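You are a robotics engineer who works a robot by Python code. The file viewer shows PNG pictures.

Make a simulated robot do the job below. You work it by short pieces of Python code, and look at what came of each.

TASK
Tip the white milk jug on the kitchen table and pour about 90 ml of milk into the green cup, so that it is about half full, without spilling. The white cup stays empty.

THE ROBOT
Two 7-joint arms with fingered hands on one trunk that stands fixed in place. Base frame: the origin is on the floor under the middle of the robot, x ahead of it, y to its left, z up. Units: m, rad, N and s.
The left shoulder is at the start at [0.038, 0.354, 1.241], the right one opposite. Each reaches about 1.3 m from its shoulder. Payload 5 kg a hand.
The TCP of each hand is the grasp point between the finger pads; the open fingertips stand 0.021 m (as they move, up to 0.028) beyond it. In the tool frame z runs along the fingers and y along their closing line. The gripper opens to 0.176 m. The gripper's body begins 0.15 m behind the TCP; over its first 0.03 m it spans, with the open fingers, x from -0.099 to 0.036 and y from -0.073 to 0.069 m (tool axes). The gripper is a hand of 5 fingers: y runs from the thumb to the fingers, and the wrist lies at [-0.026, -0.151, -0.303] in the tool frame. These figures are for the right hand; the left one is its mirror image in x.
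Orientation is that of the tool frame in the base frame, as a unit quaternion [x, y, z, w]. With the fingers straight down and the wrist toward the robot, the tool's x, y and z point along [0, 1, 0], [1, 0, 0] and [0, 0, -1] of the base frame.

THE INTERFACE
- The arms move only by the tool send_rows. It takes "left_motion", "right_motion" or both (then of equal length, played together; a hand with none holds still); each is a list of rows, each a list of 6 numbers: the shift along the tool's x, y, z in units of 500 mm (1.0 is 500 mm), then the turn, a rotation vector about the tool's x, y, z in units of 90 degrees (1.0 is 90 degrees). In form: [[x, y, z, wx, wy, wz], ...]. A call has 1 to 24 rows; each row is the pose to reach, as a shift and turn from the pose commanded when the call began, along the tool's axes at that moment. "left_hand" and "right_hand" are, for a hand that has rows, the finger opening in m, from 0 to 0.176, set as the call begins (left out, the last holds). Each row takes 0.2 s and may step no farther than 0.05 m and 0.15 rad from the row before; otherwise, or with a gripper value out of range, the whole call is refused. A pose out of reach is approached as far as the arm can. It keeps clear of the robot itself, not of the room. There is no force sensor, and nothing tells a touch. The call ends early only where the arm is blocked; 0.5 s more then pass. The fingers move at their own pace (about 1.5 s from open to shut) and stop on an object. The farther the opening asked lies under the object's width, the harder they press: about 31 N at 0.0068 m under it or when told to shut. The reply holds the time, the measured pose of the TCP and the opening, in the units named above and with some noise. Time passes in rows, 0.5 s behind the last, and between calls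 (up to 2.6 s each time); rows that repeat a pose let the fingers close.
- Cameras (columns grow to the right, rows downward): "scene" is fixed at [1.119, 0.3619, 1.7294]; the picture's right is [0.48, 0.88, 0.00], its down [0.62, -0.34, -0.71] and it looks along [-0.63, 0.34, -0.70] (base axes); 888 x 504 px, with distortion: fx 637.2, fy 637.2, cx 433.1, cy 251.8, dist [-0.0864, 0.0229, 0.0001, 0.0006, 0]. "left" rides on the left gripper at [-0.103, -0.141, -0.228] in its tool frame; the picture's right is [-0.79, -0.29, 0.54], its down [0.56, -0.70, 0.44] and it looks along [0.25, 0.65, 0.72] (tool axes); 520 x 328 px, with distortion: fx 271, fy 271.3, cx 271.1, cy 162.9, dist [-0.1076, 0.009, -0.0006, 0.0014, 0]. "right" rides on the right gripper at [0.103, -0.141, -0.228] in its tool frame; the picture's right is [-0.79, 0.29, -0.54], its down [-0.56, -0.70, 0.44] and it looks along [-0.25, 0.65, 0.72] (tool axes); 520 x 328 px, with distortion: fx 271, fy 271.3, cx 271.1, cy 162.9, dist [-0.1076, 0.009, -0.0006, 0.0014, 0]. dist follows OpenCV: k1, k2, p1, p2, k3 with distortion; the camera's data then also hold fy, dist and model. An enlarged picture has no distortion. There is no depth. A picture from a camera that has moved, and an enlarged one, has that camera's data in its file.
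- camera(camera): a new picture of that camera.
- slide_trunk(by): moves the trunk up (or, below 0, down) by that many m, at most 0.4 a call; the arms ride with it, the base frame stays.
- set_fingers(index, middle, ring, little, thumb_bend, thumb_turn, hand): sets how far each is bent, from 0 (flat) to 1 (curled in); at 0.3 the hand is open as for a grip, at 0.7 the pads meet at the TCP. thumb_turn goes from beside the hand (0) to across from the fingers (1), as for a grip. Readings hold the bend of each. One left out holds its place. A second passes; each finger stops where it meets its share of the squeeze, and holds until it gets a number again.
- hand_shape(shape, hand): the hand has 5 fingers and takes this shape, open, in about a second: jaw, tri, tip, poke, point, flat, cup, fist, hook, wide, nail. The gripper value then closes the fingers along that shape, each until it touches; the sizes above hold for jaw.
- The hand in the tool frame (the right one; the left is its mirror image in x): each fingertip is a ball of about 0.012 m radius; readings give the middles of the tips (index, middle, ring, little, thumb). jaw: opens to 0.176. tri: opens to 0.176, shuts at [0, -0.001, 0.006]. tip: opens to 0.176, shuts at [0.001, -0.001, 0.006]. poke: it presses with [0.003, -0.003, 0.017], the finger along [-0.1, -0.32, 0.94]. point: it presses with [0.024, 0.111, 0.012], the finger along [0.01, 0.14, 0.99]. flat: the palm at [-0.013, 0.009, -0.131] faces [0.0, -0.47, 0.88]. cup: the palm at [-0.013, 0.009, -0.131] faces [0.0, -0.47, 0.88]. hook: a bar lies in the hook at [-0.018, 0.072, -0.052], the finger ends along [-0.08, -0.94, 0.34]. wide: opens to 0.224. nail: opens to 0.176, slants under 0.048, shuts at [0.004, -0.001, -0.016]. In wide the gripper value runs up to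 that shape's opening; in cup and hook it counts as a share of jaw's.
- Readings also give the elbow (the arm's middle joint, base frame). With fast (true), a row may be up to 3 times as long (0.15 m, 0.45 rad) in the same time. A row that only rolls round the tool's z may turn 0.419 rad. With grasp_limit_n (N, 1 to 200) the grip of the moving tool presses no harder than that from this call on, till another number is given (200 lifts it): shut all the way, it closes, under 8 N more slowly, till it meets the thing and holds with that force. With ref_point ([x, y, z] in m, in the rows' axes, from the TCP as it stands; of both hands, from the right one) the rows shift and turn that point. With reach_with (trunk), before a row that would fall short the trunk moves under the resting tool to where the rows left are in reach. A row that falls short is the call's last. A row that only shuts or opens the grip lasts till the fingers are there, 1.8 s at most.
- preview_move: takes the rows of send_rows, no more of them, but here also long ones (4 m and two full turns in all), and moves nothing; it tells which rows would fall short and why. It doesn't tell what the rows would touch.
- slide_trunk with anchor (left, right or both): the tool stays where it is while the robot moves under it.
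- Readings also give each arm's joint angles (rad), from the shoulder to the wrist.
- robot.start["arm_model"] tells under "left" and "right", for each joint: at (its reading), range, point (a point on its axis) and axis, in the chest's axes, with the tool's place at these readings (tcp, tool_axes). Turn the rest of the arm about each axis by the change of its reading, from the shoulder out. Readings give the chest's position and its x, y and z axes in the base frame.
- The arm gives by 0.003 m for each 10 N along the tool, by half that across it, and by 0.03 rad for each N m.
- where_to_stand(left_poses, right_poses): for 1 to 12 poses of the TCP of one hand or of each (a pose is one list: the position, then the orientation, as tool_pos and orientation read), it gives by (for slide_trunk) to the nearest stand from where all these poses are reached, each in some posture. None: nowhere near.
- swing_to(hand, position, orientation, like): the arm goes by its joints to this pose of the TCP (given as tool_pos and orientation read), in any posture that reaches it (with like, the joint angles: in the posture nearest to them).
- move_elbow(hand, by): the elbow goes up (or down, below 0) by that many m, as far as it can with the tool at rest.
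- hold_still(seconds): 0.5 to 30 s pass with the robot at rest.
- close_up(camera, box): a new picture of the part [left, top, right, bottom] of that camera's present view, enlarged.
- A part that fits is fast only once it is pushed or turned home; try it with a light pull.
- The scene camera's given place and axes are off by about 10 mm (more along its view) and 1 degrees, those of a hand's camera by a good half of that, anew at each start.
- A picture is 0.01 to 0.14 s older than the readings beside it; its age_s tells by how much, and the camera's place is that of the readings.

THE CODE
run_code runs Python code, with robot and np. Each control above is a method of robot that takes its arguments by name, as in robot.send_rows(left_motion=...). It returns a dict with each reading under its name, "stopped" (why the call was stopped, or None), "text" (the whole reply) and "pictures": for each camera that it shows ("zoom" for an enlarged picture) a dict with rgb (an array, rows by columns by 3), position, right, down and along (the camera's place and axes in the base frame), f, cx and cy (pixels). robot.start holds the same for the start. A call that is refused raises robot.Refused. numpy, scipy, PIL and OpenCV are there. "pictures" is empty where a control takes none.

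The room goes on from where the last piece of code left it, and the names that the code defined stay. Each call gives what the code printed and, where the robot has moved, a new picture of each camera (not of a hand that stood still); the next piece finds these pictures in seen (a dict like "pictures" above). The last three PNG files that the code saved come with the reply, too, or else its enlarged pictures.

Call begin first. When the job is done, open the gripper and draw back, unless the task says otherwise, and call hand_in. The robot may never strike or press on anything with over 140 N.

Request:
begin()

```text
The code runs in /workdir/runs/start0.
time_s: 0.0
left_tool_pos: [0.5825, 0.716, 1.1248]
left_orientation: [0.705, 0.709, 0.0, 0.0]
left_opening: 0.1755
left_shape: jaw
left_bend: [0.3, 0.3, 0.3, 0.3, 0.3, 0.97]
left_fingertips: [[-0.0109, 0.1003, 0.0063], [0.0193, 0.1006, 0.007], [0.0481, 0.1011, 0.0004], [0.0751, 0.0982, -0.0319], [0.0002, -0.101, 0.0045]]
left_joint angles: [0.145, 1.307, 0.59, 2.025, 1.365, -1.66, 0.302]
left_elbow: [0.0793, 0.8433, 1.1307]
right_tool_pos: [0.6569, 0.0878, 1.0551]
right_orientation: [0.707, 0.707, 0.0, 0.001]
right_opening: 0.1754
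right_shape: jaw
right_bend: [0.3, 0.3, 0.3, 0.3, 0.3, 0.97]
right_fingertips: [[0.012, 0.1002, 0.0059], [-0.0194, 0.1003, 0.0063], [-0.0481, 0.101, -0.0002], [-0.0743, 0.0983, -0.0322], [-0.0006, -0.1011, 0.0037]]
right_joint angles: [1.463, 0.068, -1.143, 1.887, 0.782, -2.039, 1.431]
right_elbow: [0.5325, -0.3517, 1.1673]
trunk travel left (down, up): [-0.4, 0.401]
chest position: [0.0349, -0.0, 1.2417]
chest axes: [[0.9964, 0.0, -0.0844], [0.0, 1.0, -0.0002], [0.0844, 0.0002, 0.9964]]
at 0 s; pictures: scene, right, left
```

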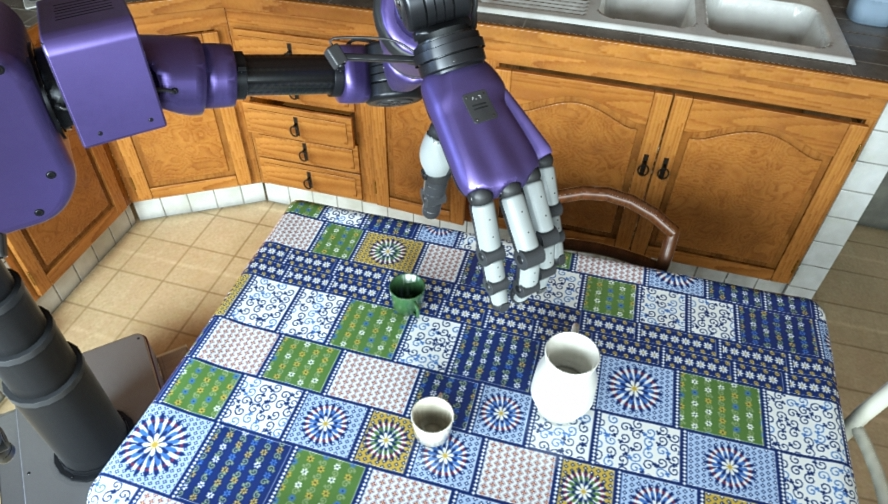

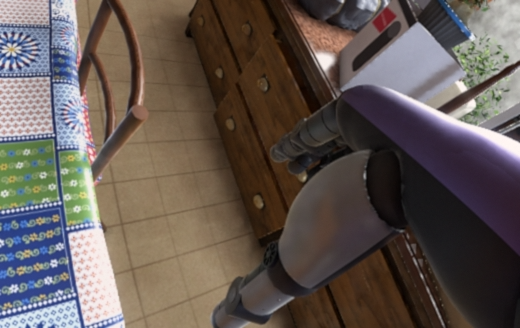

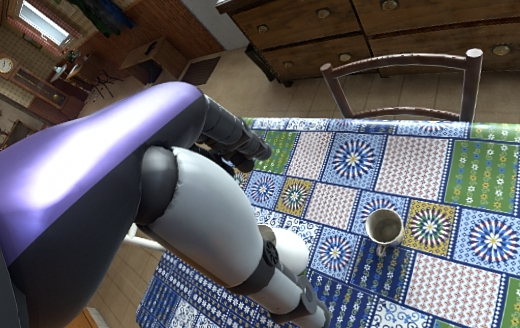

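```python
import json
s=robot.start
print(s.keys())
for k,v in s['pictures'].items():
    print(k,{a:(b if a!='rgb' else b.shape) for a,b in v.items()})
print(s['arm_model'])
from PIL import Image
r=robot.close_up(camera='scene',box=[500,300,640,440]);print(r['text'])
z=r['pictures']['zoom'];print({a:(b if a!='rgb' else b.shape) for a,b in z.items()})
Image.fromarray(z['rgb']).save('a.png')
r=robot.close_up(camera='scene',box=[360,250,460,340]);Image.fromarray(r['pictures']['zoom']['rgb']).save('b.png')
r=robot.close_up(camera='scene',box=[385,375,485,465]);Image.fromarray(r['pictures']['zoom']['rgb']).save('c.png')
```

```text
dict_keys(['stopped', 'text', 'time_s', 'left_tool_pos', 'left_orientation', 'left_opening', 'left_shape', 'left_bend', 'left_fingertips', 'left_joint angles', 'left_elbow', 'right_tool_pos', 'right_orientation', 'right_opening', 'right_shape', 'right_bend', 'right_fingertips', 'right_joint angles', 'right_elbow', 'trunk travel left (down, up)', 'chest position', 'chest axes', 'pictures', 'arm_model'])
scene {'position': array([1.119 , 0.3619, 1.7294]), 'right': array([0.4786, 0.878 , 0.    ]), 'down': array([ 0.6155, -0.3355, -0.7132]), 'along': array([-0.6262,  0.3413, -0.701 ]), 'f': 637.2, 'cx': 433.1, 'cy': 251.8, 'fy': 637.2, 'dist': array([-0.0864,  0.0229,  0.0001,  0.0006,  0.    ]), 'model': 'radial', 'age_s': 0.052, 'rgb': (504, 888, 3)}
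right {'position': array([0.5164, 0.191 , 1.2827]), 'right': array([ 0.2861, -0.791 ,  0.5408]), 'down': array([-0.7019, -0.5572, -0.4437]), 'along': array([ 0.6524, -0.2527, -0.7145]), 'f': 271.0, 'cx': 271.1, 'cy': 162.9, 'fy': 271.3, 'dist': array([-0.1076,  0.009 , -0.0006,  0.0014,  0.    ]), 'model': 'radial', 'age_s': 0.03, 'rgb': (328, 520, 3)}
left {'position': array([0.444 , 0.6127, 1.3547]), 'right': array([-0.2835, -0.792 , -0.5407]), 'down': array([-0.7059,  0.554 , -0.4413]), 'along': array([ 0.649 ,  0.2566, -0.7162]), 'f': 271.0, 'cx': 271.1, 'cy': 162.9, 'fy': 271.3, 'dist': array([-0.1076,  0.009 , -0.0006,  0.0014,  0.    ]), 'model': 'radial', 'age_s': 0.027, 'rgb': (328, 520, 3)}
{'left': {'at': [0.14573, 1.30655, 0.58992, 2.02406, 1.36502, -1.65911, 0.30124], 'range': [[-1.15192, 2.96706], [-0.40143, 2.56563], [-2.56563, 2.56563], [0.03491, 2.51327], [-2.86234, 2.86234], [-2.00713, 2.00713], [-3.00197, 3.00197]], 'point': [[0.0023, 0.2682, -0.0005], [0.0023, 0.3539, -0.0005], [0.0085, 0.4985, -0.0391], [0.05, 0.8411, -0.1048], [0.158, 0.8323, 0.0018], [0.3593, 0.7407, 0.2238], [0.3965, 0.741, 0.1833]], 'axis': [[0.0, -1.0, -0.0002], [0.9872, 0.0, 0.1592], [-0.0416, -0.9653, 0.2577], [0.6769, -0.2169, -0.7034], [-0.6425, 0.2922, -0.7084], [-0.2132, -0.9561, -0.2009], [-0.6765, -0.0038, 0.7364]], 'slides': [False, False, False, False, False, False, False], 'tcp': [0.5388, 0.7155, -0.0628], 'tool_axes': [[-0.0055, 1.0, 0.0001], [0.9953, 0.0055, 0.0971], [0.0971, 0.0007, -0.9953]]}, 'right': {'at': [1.46189, 0.06737, -1.14389, 1.88757, 0.78156, -2.03837, 1.43134], 'range': [[-1.15192, 2.96706], [-0.40143, 2.56563], [-2.56563, 2.56563], [0.03491, 2.51327], [-2.86234, 2.86234], [-2.00713, 2.00713], [-3.00197, 3.00197]], 'point': [[0.0023, -0.2686, -0.0006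], [0.0023, -0.3543, -0.0006], [0.151, -0.3644, -0.0148], [0.5018, -0.3546, -0.0328], [0.5061, -0.2162, 0.0299], [0.439, 0.0608, 0.1601], [0.4762, 0.0608, 0.1197]], 'axis': [[0.0, -1.0, -0.0002], [-0.0945, 0.0002, -0.9955], [0.9933, -0.0673, -0.0943], [0.0583, -0.4133, 0.9087], [-0.2141, 0.8839, 0.4157], [0.7282, -0.1392, 0.6711], [0.6777, 0.0001, -0.7354]], 'slides': [False, False, False, False, False, False, False], 'tcp': [0.6188, 0.0871, -0.1262], 'tool_axes': [[0.0001, 1.0, 0.0003], [0.9951, -0.0001, 0.0987], [0.0987, 0.0003, -0.9951]]}}
3.53 times; it has an f, cx and cy of its own
{'position': array([1.119 , 0.3619, 1.7294]), 'right': array([0.4786, 0.878 , 0.    ]), 'down': array([ 0.6155, -0.3355, -0.7132]), 'along': array([-0.6262,  0.3413, -0.701 ]), 'f': 2249.1, 'cx': -45.2, 'cy': -170.4, 'age_s': 0.052, 'rgb': (505, 888, 3)}
at 0 s; pictures: a.png, b.png, c.png
```

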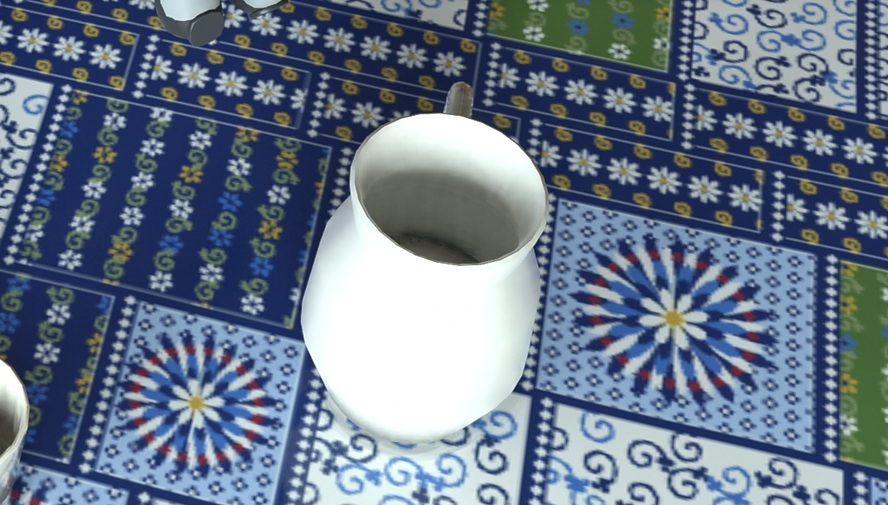

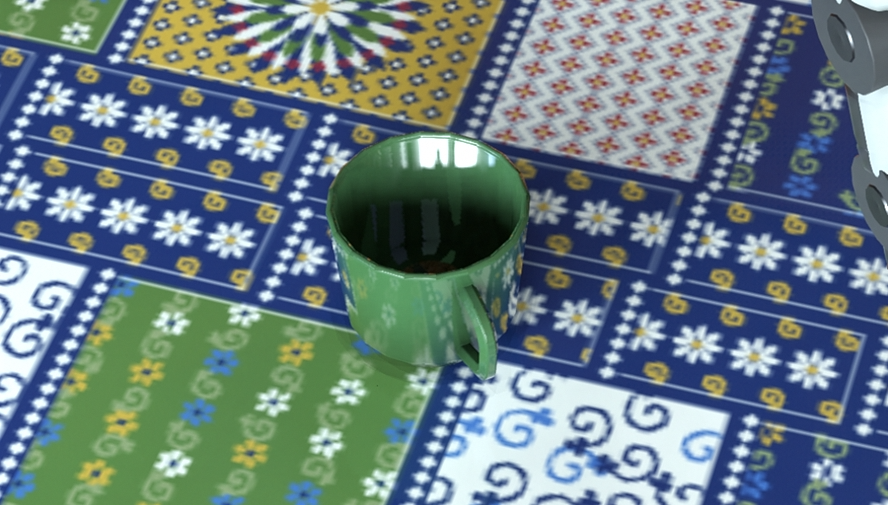

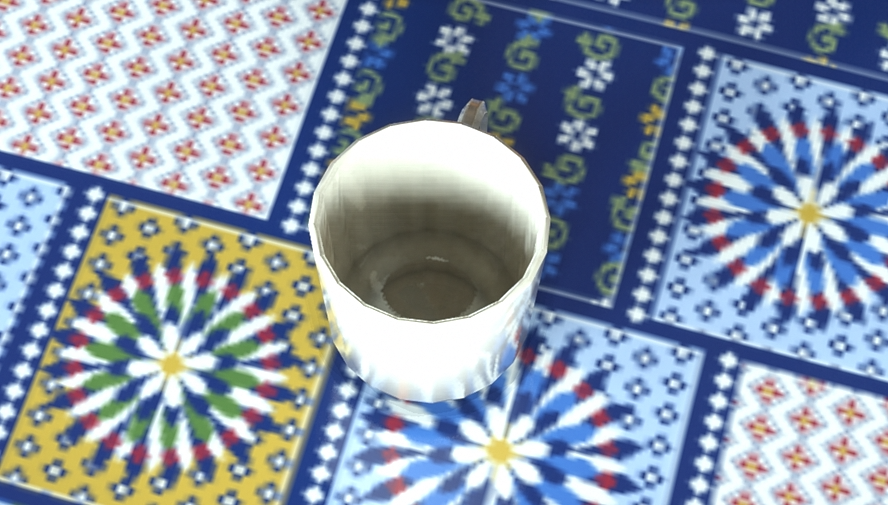

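```python
import cv2
from scipy.spatial.transform import Rotation as Rot
from PIL import Image, ImageDraw
def ray(p,u,v):
    fy=p.get('fy',p['f'])
    if 'dist' in p and p['dist'] is not None:
        K=np.array([[p['f'],0,p['cx']],[0,fy,p['cy']],[0,0,1.]])
        x,y=cv2.undistortPointsIter(np.array([[[u,v]]],float),K,np.array(p['dist'],float),None,None,(3,50,1e-9))[0,0]
    else:
        x,y=(u-p['cx'])/p['f'],(v-p['cy'])/fy
    d=np.array(p['along'])+x*np.array(p['right'])+y*np.array(p['down'])
    return np.array(p['position'],float),d/np.linalg.norm(d)
def atz(p,u,v,z):
    o,d=ray(p,u,v);return o+d*(z-o[2])/d[2]
def proj(p,X):
    X=np.atleast_2d(X)-np.array(p['position'])
    c=np.stack([X@np.array(p['right']),X@np.array(p['down']),X@np.array(p['along'])],1)
    x,y=c[:,0]/c[:,2],c[:,1]/c[:,2]
    if 'dist' in p and p['dist'] is not None:
        k1,k2,p1,p2,k3=p['dist'];r2=x*x+y*y;k=1+k1*r2+k2*r2**2+k3*r2**3
        x,y=x*k+2*p1*x*y+p2*(r2+2*x*x),y*k+p1*(r2+2*y*y)+2*p2*x*y
    return np.stack([p['f']*x+p['cx'],p.get('fy',p['f'])*y+p['cy']],1)
def tri(rays):
    A=np.zeros((3,3));b=np.zeros(3)
    for o,d in rays:
        M=np.eye(3)-np.outer(d,d);A+=M;b+=M@o
    X=np.linalg.solve(A,b)
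    return X,[float(np.linalg.norm(np.cross(X-o,d))) for o,d in rays]
def save(p,n,s=1):
    im=Image.fromarray(p['rgb'])
    if s!=1: im=im.resize((int(im.width*s),int(im.height*s)),Image.LANCZOS)
    im.save(n)
def zoom(cam,box,n=None):
    p=robot.close_up(camera=cam,box=[int(b) for b in box])['pictures']['zoom']
    if n: save(p,n)
    return p
S0=robot.start['pictures']['scene'];L0=robot.start['pictures']['left']
print(tri([ray(S0,432,414),ray(L0,384,225)]))
zl=zoom('left',[240,170,470,315],'a.png')
zs=zoom('scene',[370,360,620,504],'b.png')
print({a:b for a,b in zl.items() if a!='rgb'})
print({a:b for a,b in zs.items() if a!='rgb'})
```

```text
(array([0.63068052, 0.63240986, 0.80833577]), [0.005896434249163711, 0.0058964342491634745])
{'position': array([0.444 , 0.6127, 1.3547]), 'right': array([-0.2835, -0.792 , -0.5407]), 'down': array([-0.7059,  0.554 , -0.4413]), 'along': array([ 0.649 ,  0.2566, -0.7162]), 'f': 546.6, 'cx': 69.7, 'cy': -14.4, 'age_s': 0.027}
{'position': array([1.119 , 0.3619, 1.7294]), 'right': array([0.4786, 0.878 , 0.    ]), 'down': array([ 0.6155, -0.3355, -0.7132]), 'along': array([-0.6262,  0.3413, -0.701 ]), 'f': 2161.5, 'cx': 229.3, 'cy': -368.2, 'age_s': 0.052}
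at 0 s; pictures: a.png, b.png
```

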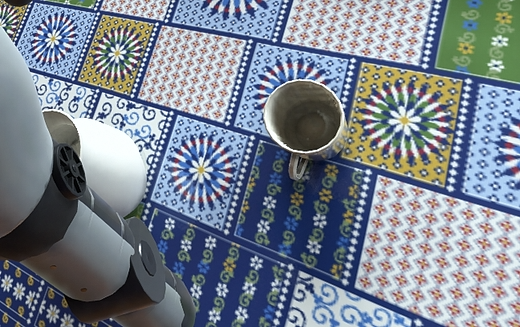

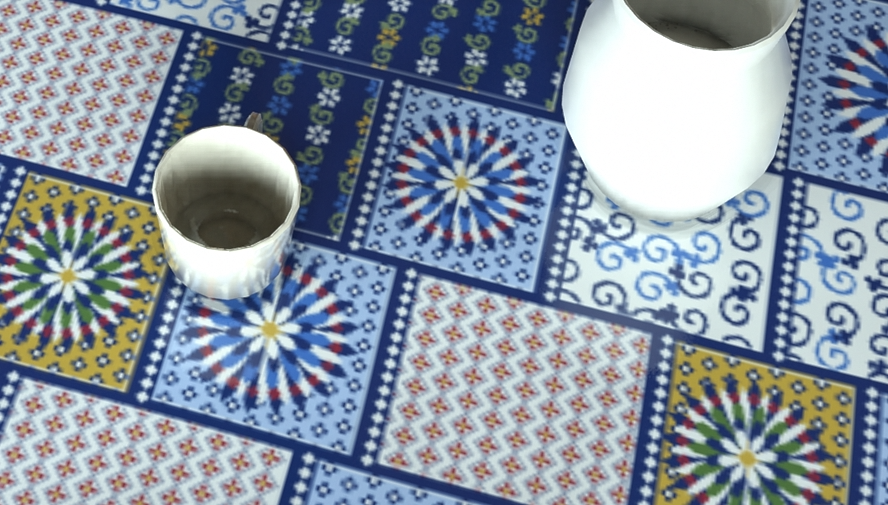

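```python
for a,b in [((404,120),(67,275)),((201,169),(461,183)),((112,53),(747,458))]:
    print(tri([ray(zl,*a),ray(zs,*b)]))
print(tri([ray(zl,304,116),ray(zs,226,190)]))
for z in (0.74,0.75):
  print(atz(S0,407,286,z+0.06),atz(S0,572,353,z+0.14))
```

```text
(array([0.60243405, 0.55800701, 0.74060848]), [0.006380763115516722, 0.0063807631155165905])
(array([0.65309155, 0.75990696, 0.74482295]), [0.007410333067489593, 0.007410333067489719])
(array([0.84146524, 0.79801818, 0.75138282]), [0.010013636270499015, 0.010013636270498937])
(array([0.63030556, 0.63287196, 0.80290642]), [0.005867738177665594, 0.005867738177665593])
[0.34866779 0.72308233 0.8       ] [0.67817969 0.86239947 0.88      ]
[0.35695628 0.71919614 0.81      ] [0.68336947 0.85650708 0.89      ]
at 0 s; pictures: none, as the robot has not moved
```

```python
ST={'r':robot.start}
def upd(r):
    if 'left_tool_pos' in r: ST['r']=r
    return r
def pose(h='left'):
    r=ST['r'];return np.array(r[h+'_tool_pos'],float),Rot.from_quat(r[h+'_orientation'])
def mkrows(p0,R0,poses):
    rows=[]
    for p,R in poses:
        rows.append(list(R0.inv().apply(p-p0)/0.5)+list((R0.inv()*R).as_rotvec()/(np.pi/2)))
    return [[float(x) for x in r] for r in rows]
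def interp(p0,R0,p1,R1,n,smooth=True):
    rv=(R0.inv()*R1).as_rotvec();out=[]
    for i in range(1,n+1):
        s=i/n
        if smooth: s=0.5-0.5*np.cos(np.pi*s)
        out.append((p0+(p1-p0)*s,R0*Rot.from_rotvec(rv*s)))
    return out
def brief(r,h='left'):
    print('t',r.get('time_s'),'stopped',r.get('stopped'),'pos',r[h+'_tool_pos'],'q',r[h+'_orientation'],'open',r[h+'_opening'],'j',r[h+'_joint angles'],'elb',r[h+'_elbow'])
def goto(p1,R1=None,h='left',step=0.04,astep=0.12,grip=None,quiet=False,**kw):
    p0,R0=pose(h);p1=np.array(p1,float)
    if R1 is None:R1=R0
    d=np.linalg.norm(p1-p0);a=(R0.inv()*R1).magnitude()
    n=max(2,int(np.ceil(1.571*max(d/step,a/astep))))
    ps=interp(p0,R0,p1,R1,n)
    pa,Ra=p0,R0
    for i in range(0,n,24):
        ch=ps[i:i+24]
        k={h+'_motion':mkrows(pa,Ra,ch)}
        if grip is not None:k[h+'_hand']=grip
        r=upd(robot.send_rows(**k,**kw))
        pa,Ra=ch[-1]
        if r['stopped']: print('STOP',r['text']);break
    if not quiet: brief(r,h)
    return r
def prev(p1,R1,h='left',n=12):
    p0,R0=pose(h)
    r=robot.preview_move(**{h+'_motion':mkrows(p0,R0,interp(p0,R0,np.array(p1,float),R1,n,False))})
    print(r['text']);return r
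VIEWS=[]
def snap(cam='left'):
    p=robot.camera(camera=cam)['pictures'][cam]
    if cam=='left':
        p['tool']=pose('left');VIEWS.append(p)
    return p
L0['tool']=pose('left');VIEWS.append(L0)
Rdown=Rot.from_matrix(np.array([[0,1,0],[1,0,0],[0,0,-1]]).T)
prev([0.70,1.03,1.12],Rdown)
```

```text
every row is in reach
left fingertips at the last pose, as now bent (base frame): [[0.798, 1.02, 1.115], [0.798, 1.05, 1.114], [0.799, 1.079, 1.121], [0.796, 1.106, 1.153], [0.597, 1.031, 1.117]]
at 0 s; pictures: scene
```

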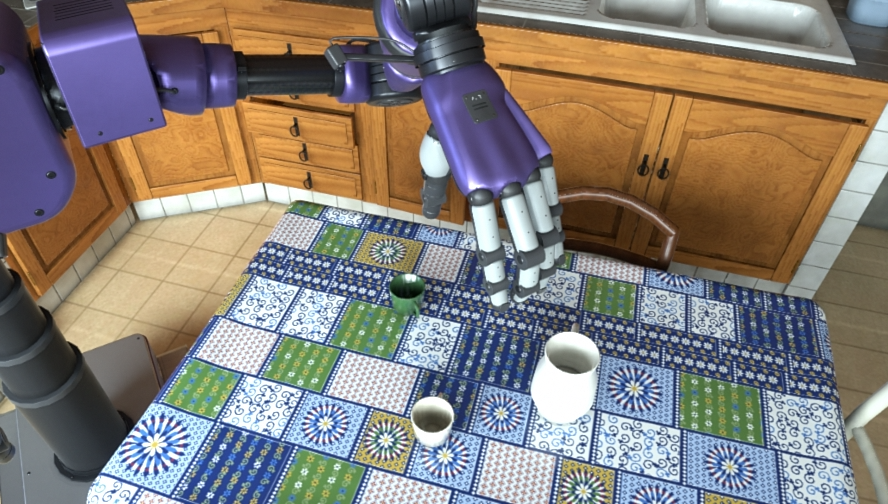

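```python
goto([0.70,1.0,1.10],Rdown)
p=snap()
c=proj(p,[0.68,0.86,0.84])[0];print(c)
z1=zoom('left',[c[0]-80,c[1]-55,c[0]+80,c[1]+55],'a.png')
```

```text
t 3.9 stopped None pos [0.6979, 1.0013, 1.102] q [0.707, 0.707, 0.001, 0.0] open 0.1756 j [-0.239, 1.805, 0.33, 1.14, 2.009, -1.058, -0.398] elb [0.1081, 0.8366, 1.3566]
[430.97465195 229.30603954]
at 4 s; pictures: scene, left, a.png
```

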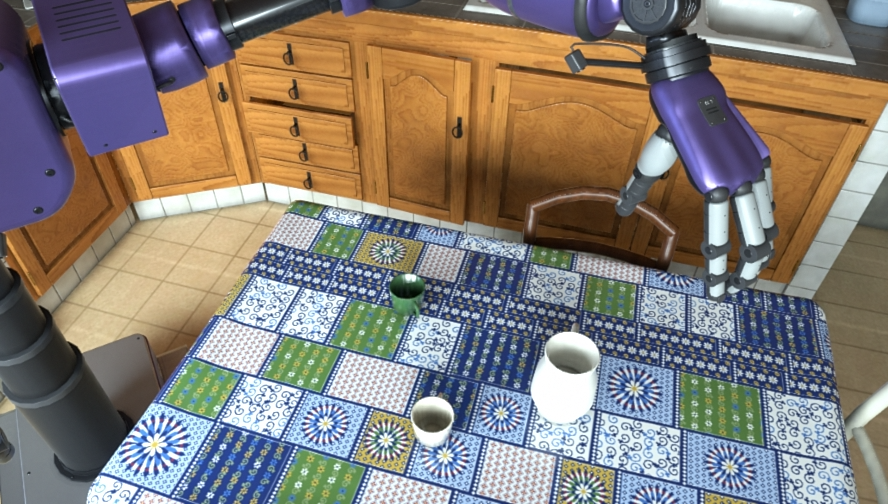

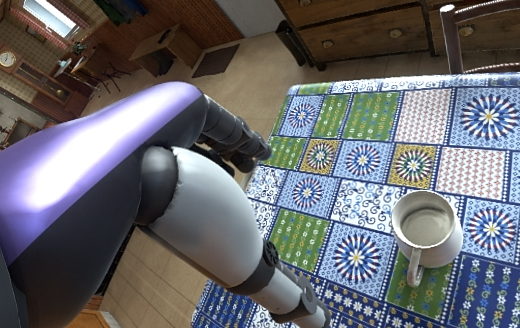

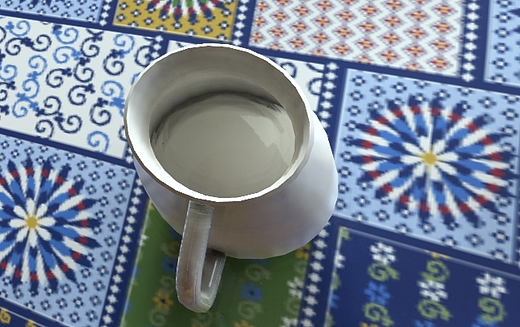

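```python
z1['tool']=pose();ZV={'jug1':z1}
def look(name,X,w=80,fn=None):
    p=snap();c=proj(p,X)[0];print(name,c)
    z=zoom('left',[c[0]-w,c[1]-w*0.63,c[0]+w,c[1]+w*0.63],fn);z['tool']=pose();ZV[name]=z;return z
goto([0.79,0.98,1.03],Rdown)
look('jug2',[0.68,0.86,0.85],70,'a.png')
goto([0.64,0.86,1.06],Rdown)
look('jug3',[0.68,0.86,0.85],70,'b.png')
goto([0.45,0.84,1.03],Rdown)
look('cup1',[0.35,0.72,0.79],45,'c.png')
```

```text
t 5.8 stopped None pos [0.7895, 0.9794, 1.0264] q [0.707, 0.707, -0.001, 0.0] open 0.1756 j [-0.696, 1.963, 0.483, 0.991, 2.276, -0.866, -0.49] elb [0.2053, 0.808, 1.3708]
jug2 [453.8473651  284.15636258]
Traceback (most recent call last):
  File "code6", line 7, in <module>
    look('jug2',[0.68,0.86,0.85],70,'a.png')
    ~~~~^^^^^^^^^^^^^^^^^^^^^^^^^^^^^^^^^^^^
  File "code6", line 5, in look
    z=zoom('left',[c[0]-w,c[1]-w*0.63,c[0]+w,c[1]+w*0.63],fn);z['tool']=pose();ZV[name]=z;return z
  File "code2", line 35, in zoom
    p=robot.close_up(camera=cam,box=[int(b) for b in box])['pictures']['zoom']
      ~~~~~~~~~~~~~~^^^^^^^^^^^^^^^^^^^^^^^^^^^^^^^^^^^^^^
Refused: 523 is not a number from 0 to 520
at 6 s; pictures: scene, left
```

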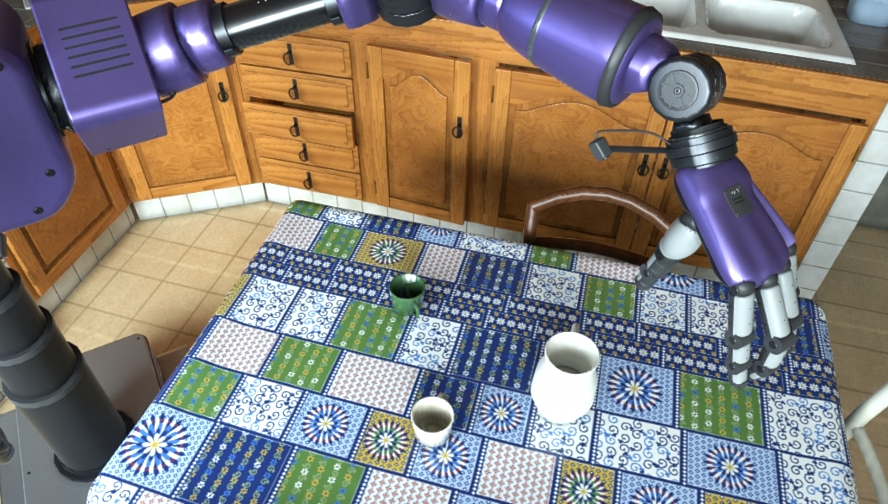

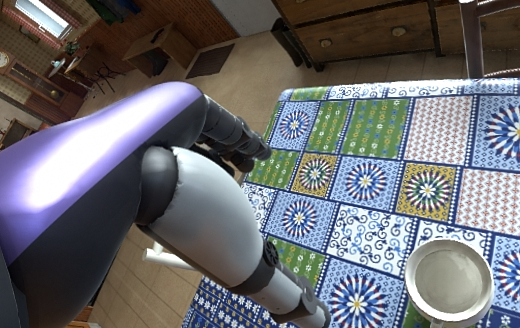

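```python
def zoom(cam,box,n=None):
    W,H=(888,504) if cam=='scene' else (520,328)
    b=[int(np.clip(box[0],0,W)),int(np.clip(box[1],0,H)),int(np.clip(box[2],0,W)),int(np.clip(box[3],0,H))]
    p=robot.close_up(camera=cam,box=b)['pictures']['zoom']
    if n: save(p,n,2 if cam!='scene' else 1)
    return p
look('jug2',[0.68,0.86,0.85],70,'a.png')
goto([0.62,0.93,1.05],Rdown)
look('jug3',[0.68,0.86,0.85],70,'b.png')
goto([0.42,0.84,1.03],Rdown)
look('cup1',[0.35,0.72,0.79],45,'c.png')
```

```text
jug2 [453.8473651  284.15636258]
t 8.4 stopped None pos [0.6203, 0.93, 1.0523] q [0.706, 0.708, -0.001, -0.002] open 0.1757 j [-0.168, 1.37, 0.707, 1.545, 1.445, -1.375, -0.155] elb [0.047, 0.8488, 1.1668]
jug3 [360.31126454 203.39177423]
t 11.3 stopped None pos [0.4207, 0.8401, 1.0283] q [0.707, 0.707, 0.001, 0.003] open 0.1757 j [-0.298, 0.939, 1.199, 2.051, 1.33, -1.78, -0.119] elb [-0.0444, 0.7784, 0.9927]
cup1 [438.15145417 263.91132445]
at 11 s; pictures: scene, left, a.png, b.png, c.png
```

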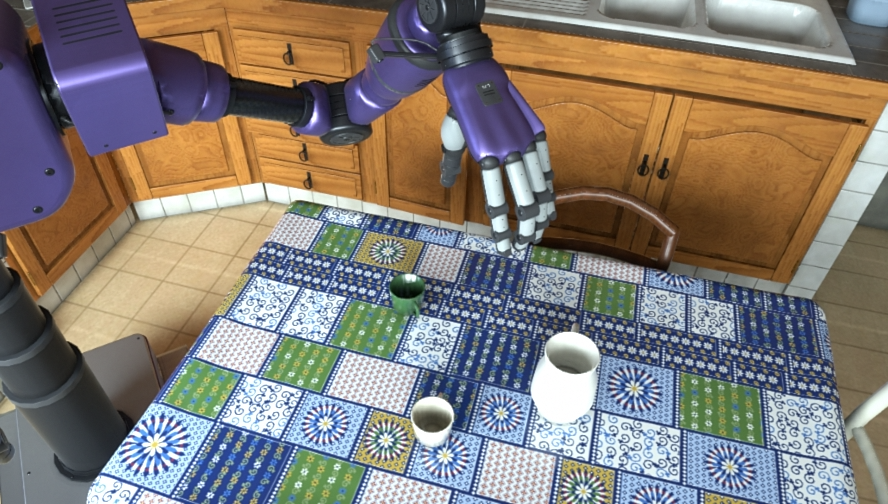

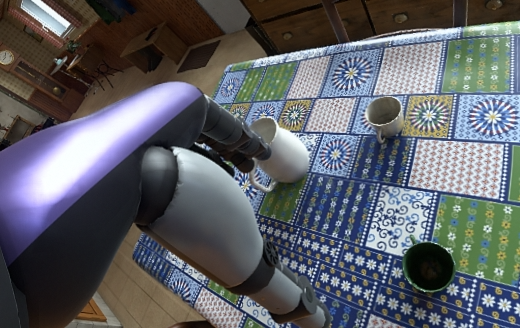

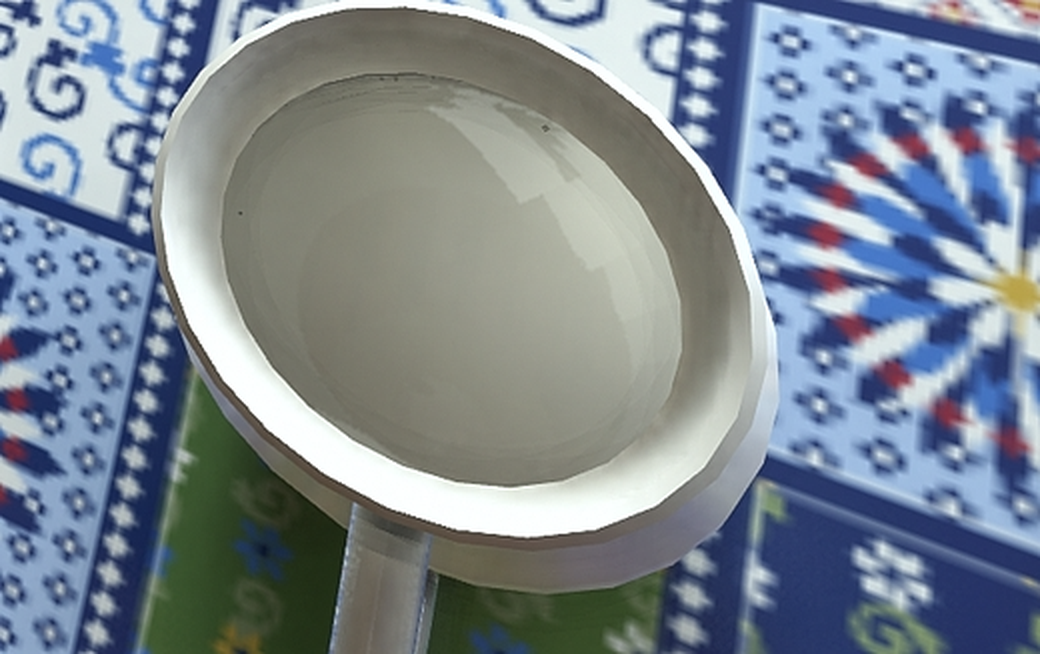

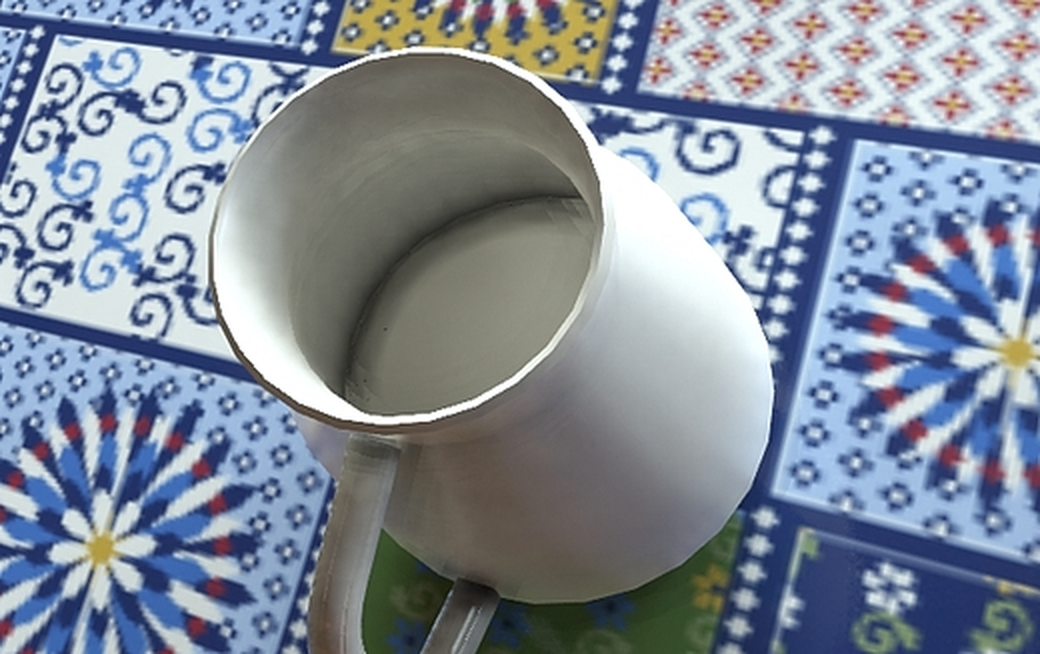

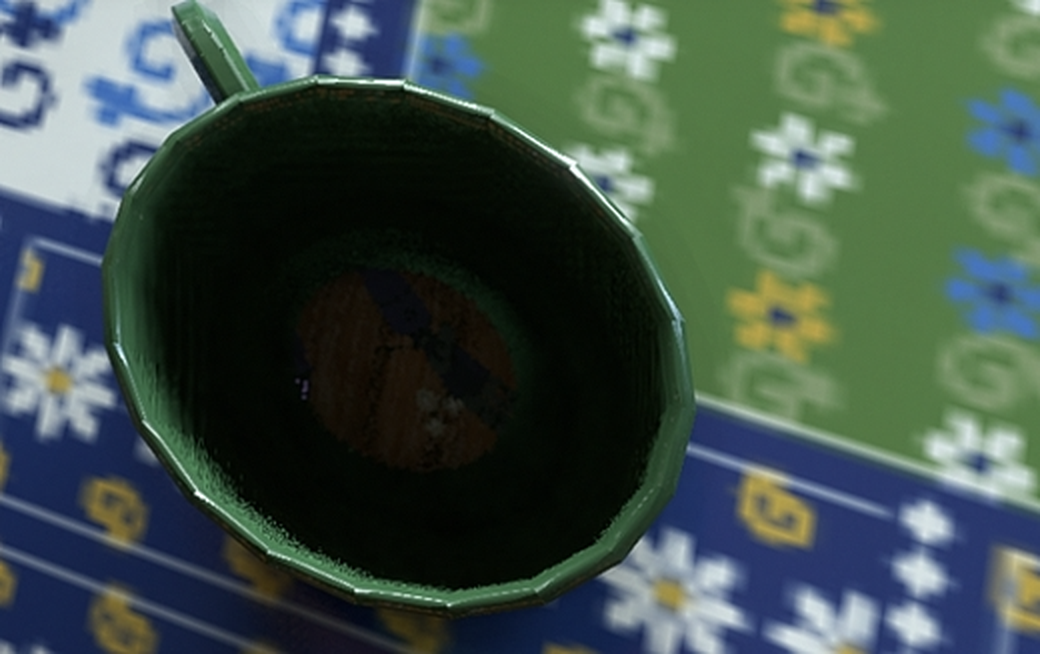

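```python
AM=robot.start['arm_model']
def fk(q,h='left',chest=None,allp=False):
    m=AM[h];R=np.eye(3);t=np.zeros(3);pts=[]
    for i in range(7):
        a=np.array(m['axis'][i]);a=a/np.linalg.norm(a);p=np.array(m['point'][i])
        pts.append(R@p+t)
        Ri=Rot.from_rotvec(a*(q[i]-m['at'][i])).as_matrix()
        t=R@(p-Ri@p)+t;R=R@Ri
    P=R@np.array(m['tcp'])+t;T=R@np.array(m['tool_axes']).T
    if chest is None: chest=(np.array(ST['r']['chest position']),np.array(ST['r']['chest axes']).T)
    c,C=chest
    if allp: return C@P+c,Rot.from_matrix(C@T),[C@x+c for x in pts]
    return C@P+c,Rot.from_matrix(C@T)
r=ST['r'];P,T,pts=fk(r['left_joint angles'],allp=True);print(P,T.as_quat(),np.round(pts,3),r['chest position'],r['chest axes'])
def Rside(az,pitch=0,roll=0):
    az,pitch=np.radians([az,pitch])
    z=np.array([np.cos(az)*np.cos(pitch),np.sin(az)*np.cos(pitch),-np.sin(pitch)]);y=np.array([-np.sin(az),np.cos(az),0]);x=np.cross(y,z)
    return Rot.from_matrix(np.stack([x,y,z],1))*Rot.from_rotvec([0,0,np.radians(roll)])
# chair
for uv in [(600,190),(530,208),(676,235)]:
    print([np.round(atz(S0,*uv,z),3) for z in (0.8,0.9,1.0)])
print('table corners',[np.round(atz(S0,*uv,0.745),3) for uv in [(295,202),(818,302),(95,490),(850,490)]])
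prev([0.50,0.92,1.05],Rside(-30,35))
```

```text
[0.40706184 0.83857214 1.03473077] [0.70767332 0.70647687 0.00648197 0.00684768] [[ 0.037  0.268  1.246]
 [ 0.037  0.353  1.246]
 [ 0.005  0.474  1.163]
 [-0.046  0.776  0.991]
 [ 0.051  0.829  1.096]
 [ 0.251  0.865  1.335]
 [ 0.285  0.865  1.291]] [0.0348, -0.0005, 1.2465] [[0.9967, 0.0001, -0.0815], [-0.0001, 1.0, -0.0002], [0.0815, 0.0002, 0.9967]]
[array([0.294, 1.253, 0.8  ]), array([0.383, 1.157, 0.9  ]), array([0.472, 1.061, 1.   ])]
[array([0.27 , 1.072, 0.8  ]), array([0.361, 0.996, 0.9  ]), array([0.452, 0.919, 1.   ])]
[array([0.495, 1.301, 0.8  ]), array([0.562, 1.2  , 0.9  ]), array([0.629, 1.099, 1.   ])]
table corners [array([-0.07 ,  0.631,  0.745]), array([0.758, 1.478, 0.745]), array([0.463, 0.088, 0.745]), array([1.06 , 1.176, 0.745])]
every row is in reach
left fingertips at the last pose, as now bent (base frame): [[0.559, 1.001, 1.056], [0.545, 1.009, 1.031], [0.526, 1.021, 1.012], [0.489, 1.039, 1.008], [0.452, 0.831, 1.048]]
at 11 s; pictures: scene
```

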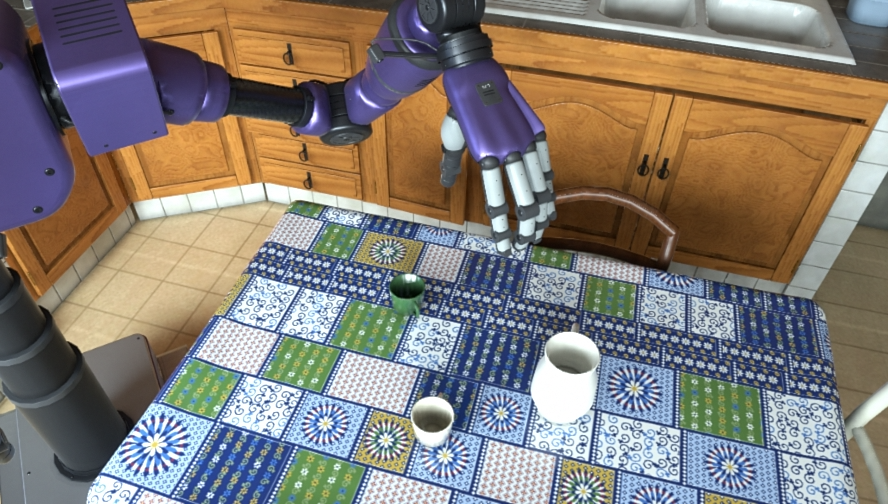

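```python
goto([0.46,0.88,1.03],Rside(-35,35))
look('jug4',[0.68,0.86,0.82],70,'a.png')
```

```text
t 15.4 stopped None pos [0.4594, 0.8805, 1.0311] q [0.268, 0.846, -0.138, 0.44] open 0.1757 j [-0.103, 0.55, 1.325, 2.042, 1.206, -1.548, 0.705] elb [-0.0237, 0.6447, 0.8418]
jug4 [304.41079257 229.7135242 ]
at 15 s; pictures: scene, left, a.png
```

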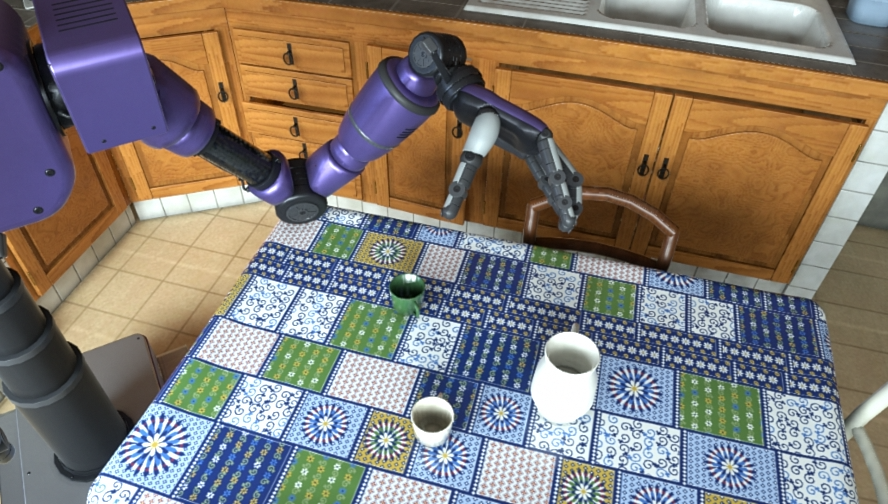

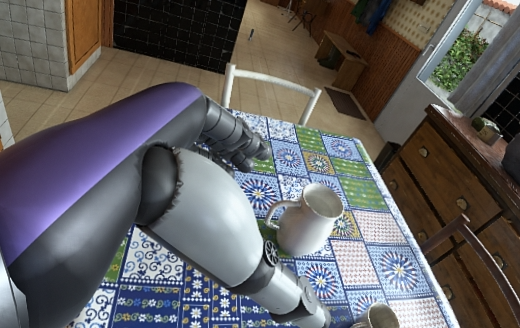

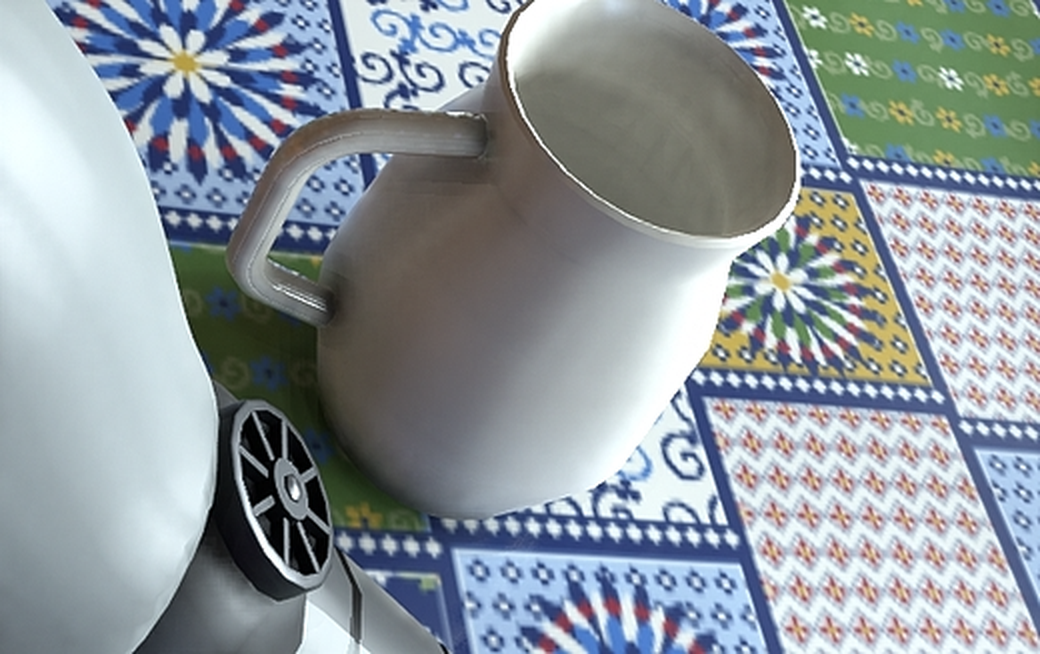

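```python
r=upd(robot.move_elbow(hand='left',by=0.25));print(r['text'])
r=upd(robot.slide_trunk(by=0.15,anchor='left'));print(r['text'])
p=snap('scene');save(p,'a.png')
```

```text
time_s: 18.9
left_tool_pos: [0.4601, 0.8791, 1.0296]
left_orientation: [0.268, 0.847, -0.137, 0.439]
left_opening: 0.1757
left_shape: jaw
left_bend: [0.3, 0.3, 0.3, 0.3, 0.3, 0.97]
left_fingertips: [[-0.0109, 0.1003, 0.0063], [0.0193, 0.1006, 0.007], [0.0481, 0.1011, 0.0004], [0.0751, 0.0982, -0.0319], [0.0002, -0.101, 0.0045]]
left_joint angles: [-1.038, 0.738, 1.351, 2.04, 1.611, -0.738, 0.843]
left_elbow: [-0.2663, 0.7152, 1.0849]
right_tool_pos: [0.6572, 0.0875, 1.0546]
right_orientation: [0.707, 0.707, 0.0, 0.001]
right_opening: 0.1755
right_shape: jaw
right_bend: [0.3, 0.3, 0.3, 0.3, 0.3, 0.97]
right_fingertips: [[0.012, 0.1002, 0.0059], [-0.0194, 0.1003, 0.0063], [-0.0481, 0.101, -0.0002], [-0.0743, 0.0983, -0.0322], [-0.0006, -0.1011, 0.0037]]
right_joint angles: [1.452, 0.072, -1.15, 1.888, 0.777, -2.032, 1.431]
right_elbow: [0.5311, -0.3568, 1.1696]
trunk travel left (down, up): [-0.404, 0.397]
chest position: [0.0344, -0.0, 1.2478]
chest axes: [[0.9967, 0.0, -0.0815], [-0.0001, 1.0, -0.0004], [0.0815, 0.0004, 0.9967]]
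time_s: 21.8
left_tool_pos: [0.4601, 0.879, 1.0297]
left_orientation: [0.268, 0.847, -0.137, 0.439]
left_opening: 0.1757
left_shape: jaw
left_bend: [0.3, 0.3, 0.3, 0.3, 0.3, 0.97]
left_fingertips: [[-0.0109, 0.1003, 0.0063], [0.0193, 0.1006, 0.007], [0.0481, 0.1011, 0.0004], [0.0751, 0.0982, -0.0319], [0.0002, -0.101, 0.0045]]
left_joint angles: [-0.984, 0.696, 1.049, 1.944, 1.576, -0.564, 0.661]
left_elbow: [-0.2704, 0.6992, 1.1869]
right_tool_pos: [0.6568, 0.0877, 1.2029]
right_orientation: [0.707, 0.707, 0.0, 0.001]
right_opening: 0.1755
right_shape: jaw
right_bend: [0.3, 0.3, 0.3, 0.3, 0.3, 0.97]
right_fingertips: [[0.012, 0.1002, 0.0059], [-0.0194, 0.1003, 0.0063], [-0.0481, 0.101, -0.0002], [-0.0743, 0.0983, -0.0322], [-0.0006, -0.1011, 0.0037]]
right_joint angles: [1.372, 0.059, -1.117, 1.866, 0.733, -2.042, 1.382]
right_elbow: [0.5152, -0.351, 1.304]
trunk travel left (down, up): [-0.554, 0.247]
chest position: [0.0243, 0.0009, 1.3941]
chest axes: [[0.9995, 0.0, -0.0308], [0.0, 1.0, -0.0002], [0.0308, 0.0002, 0.9995]]
at 22 s; pictures: scene, right, a.png
```

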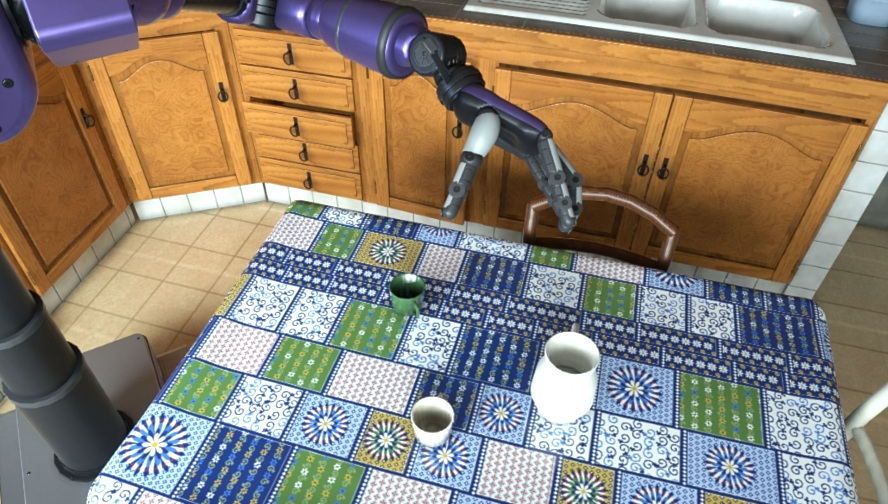

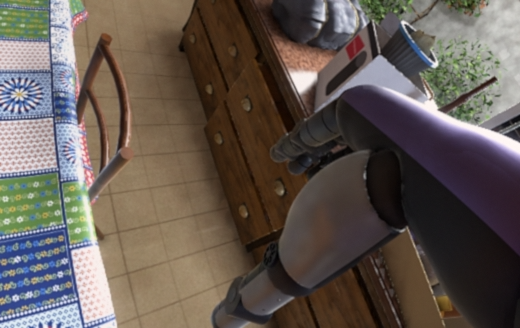

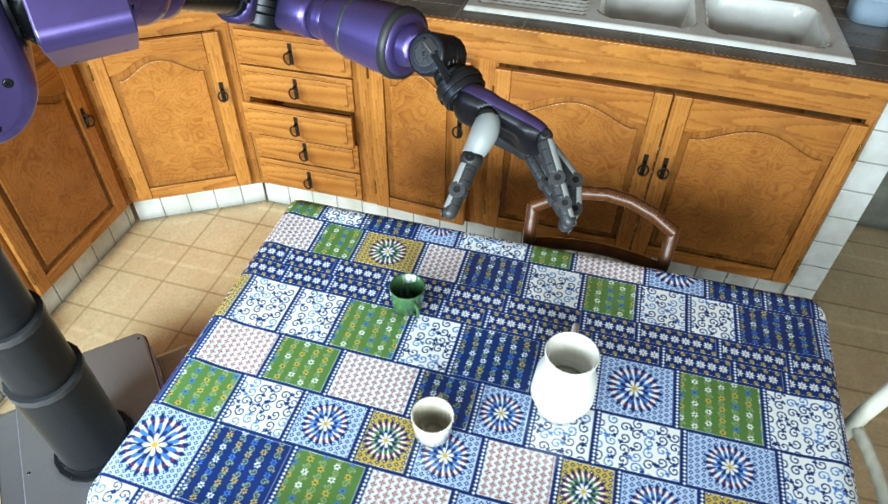

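```python
look('jug4b',[0.68,0.86,0.82],85)
goto([0.47,0.95,0.97],Rside(-5,10))
look('jug5',[0.68,0.86,0.82],75,'a.png')
goto([0.42,0.82,1.0],Rside(-40,45))
look('jug6',[0.68,0.86,0.82],75,'b.png')
goto([0.30,0.84,0.99],Rside(-70,60))
look('cup2',[0.35,0.72,0.78],55,'c.png')
```

```text
jug4b [304.69064051 229.25887176]
t 24.8 stopped None pos [0.4687, 0.9506, 0.9707] q [0.033, 0.766, -0.029, 0.641] open 0.1757 j [-0.541, 0.283, 0.887, 1.874, 1.07, -0.258, 0.998] elb [-0.2055, 0.5226, 0.9862]
jug5 [309.33965665 329.58247758]
t 27.6 stopped None pos [0.419, 0.8208, 1.0003] q [0.316, 0.868, -0.13, 0.36] open 0.1757 j [-0.862, 0.557, 1.07, 2.087, 1.347, -0.836, 0.648] elb [-0.2763, 0.6444, 1.1228]
jug6 [306.70205342 179.26312792]
t 29.5 stopped None pos [0.3013, 0.8406, 0.9884] q [0.555, 0.791, -0.15, 0.212] open 0.1757 j [-0.866, 0.613, 1.239, 1.892, 1.682, -1.269, -0.099] elb [-0.2658, 0.6689, 1.1406]
cup2 [351.58524591 255.55379209]
at 29 s; pictures: scene, left, a.png, b.png, c.png
```

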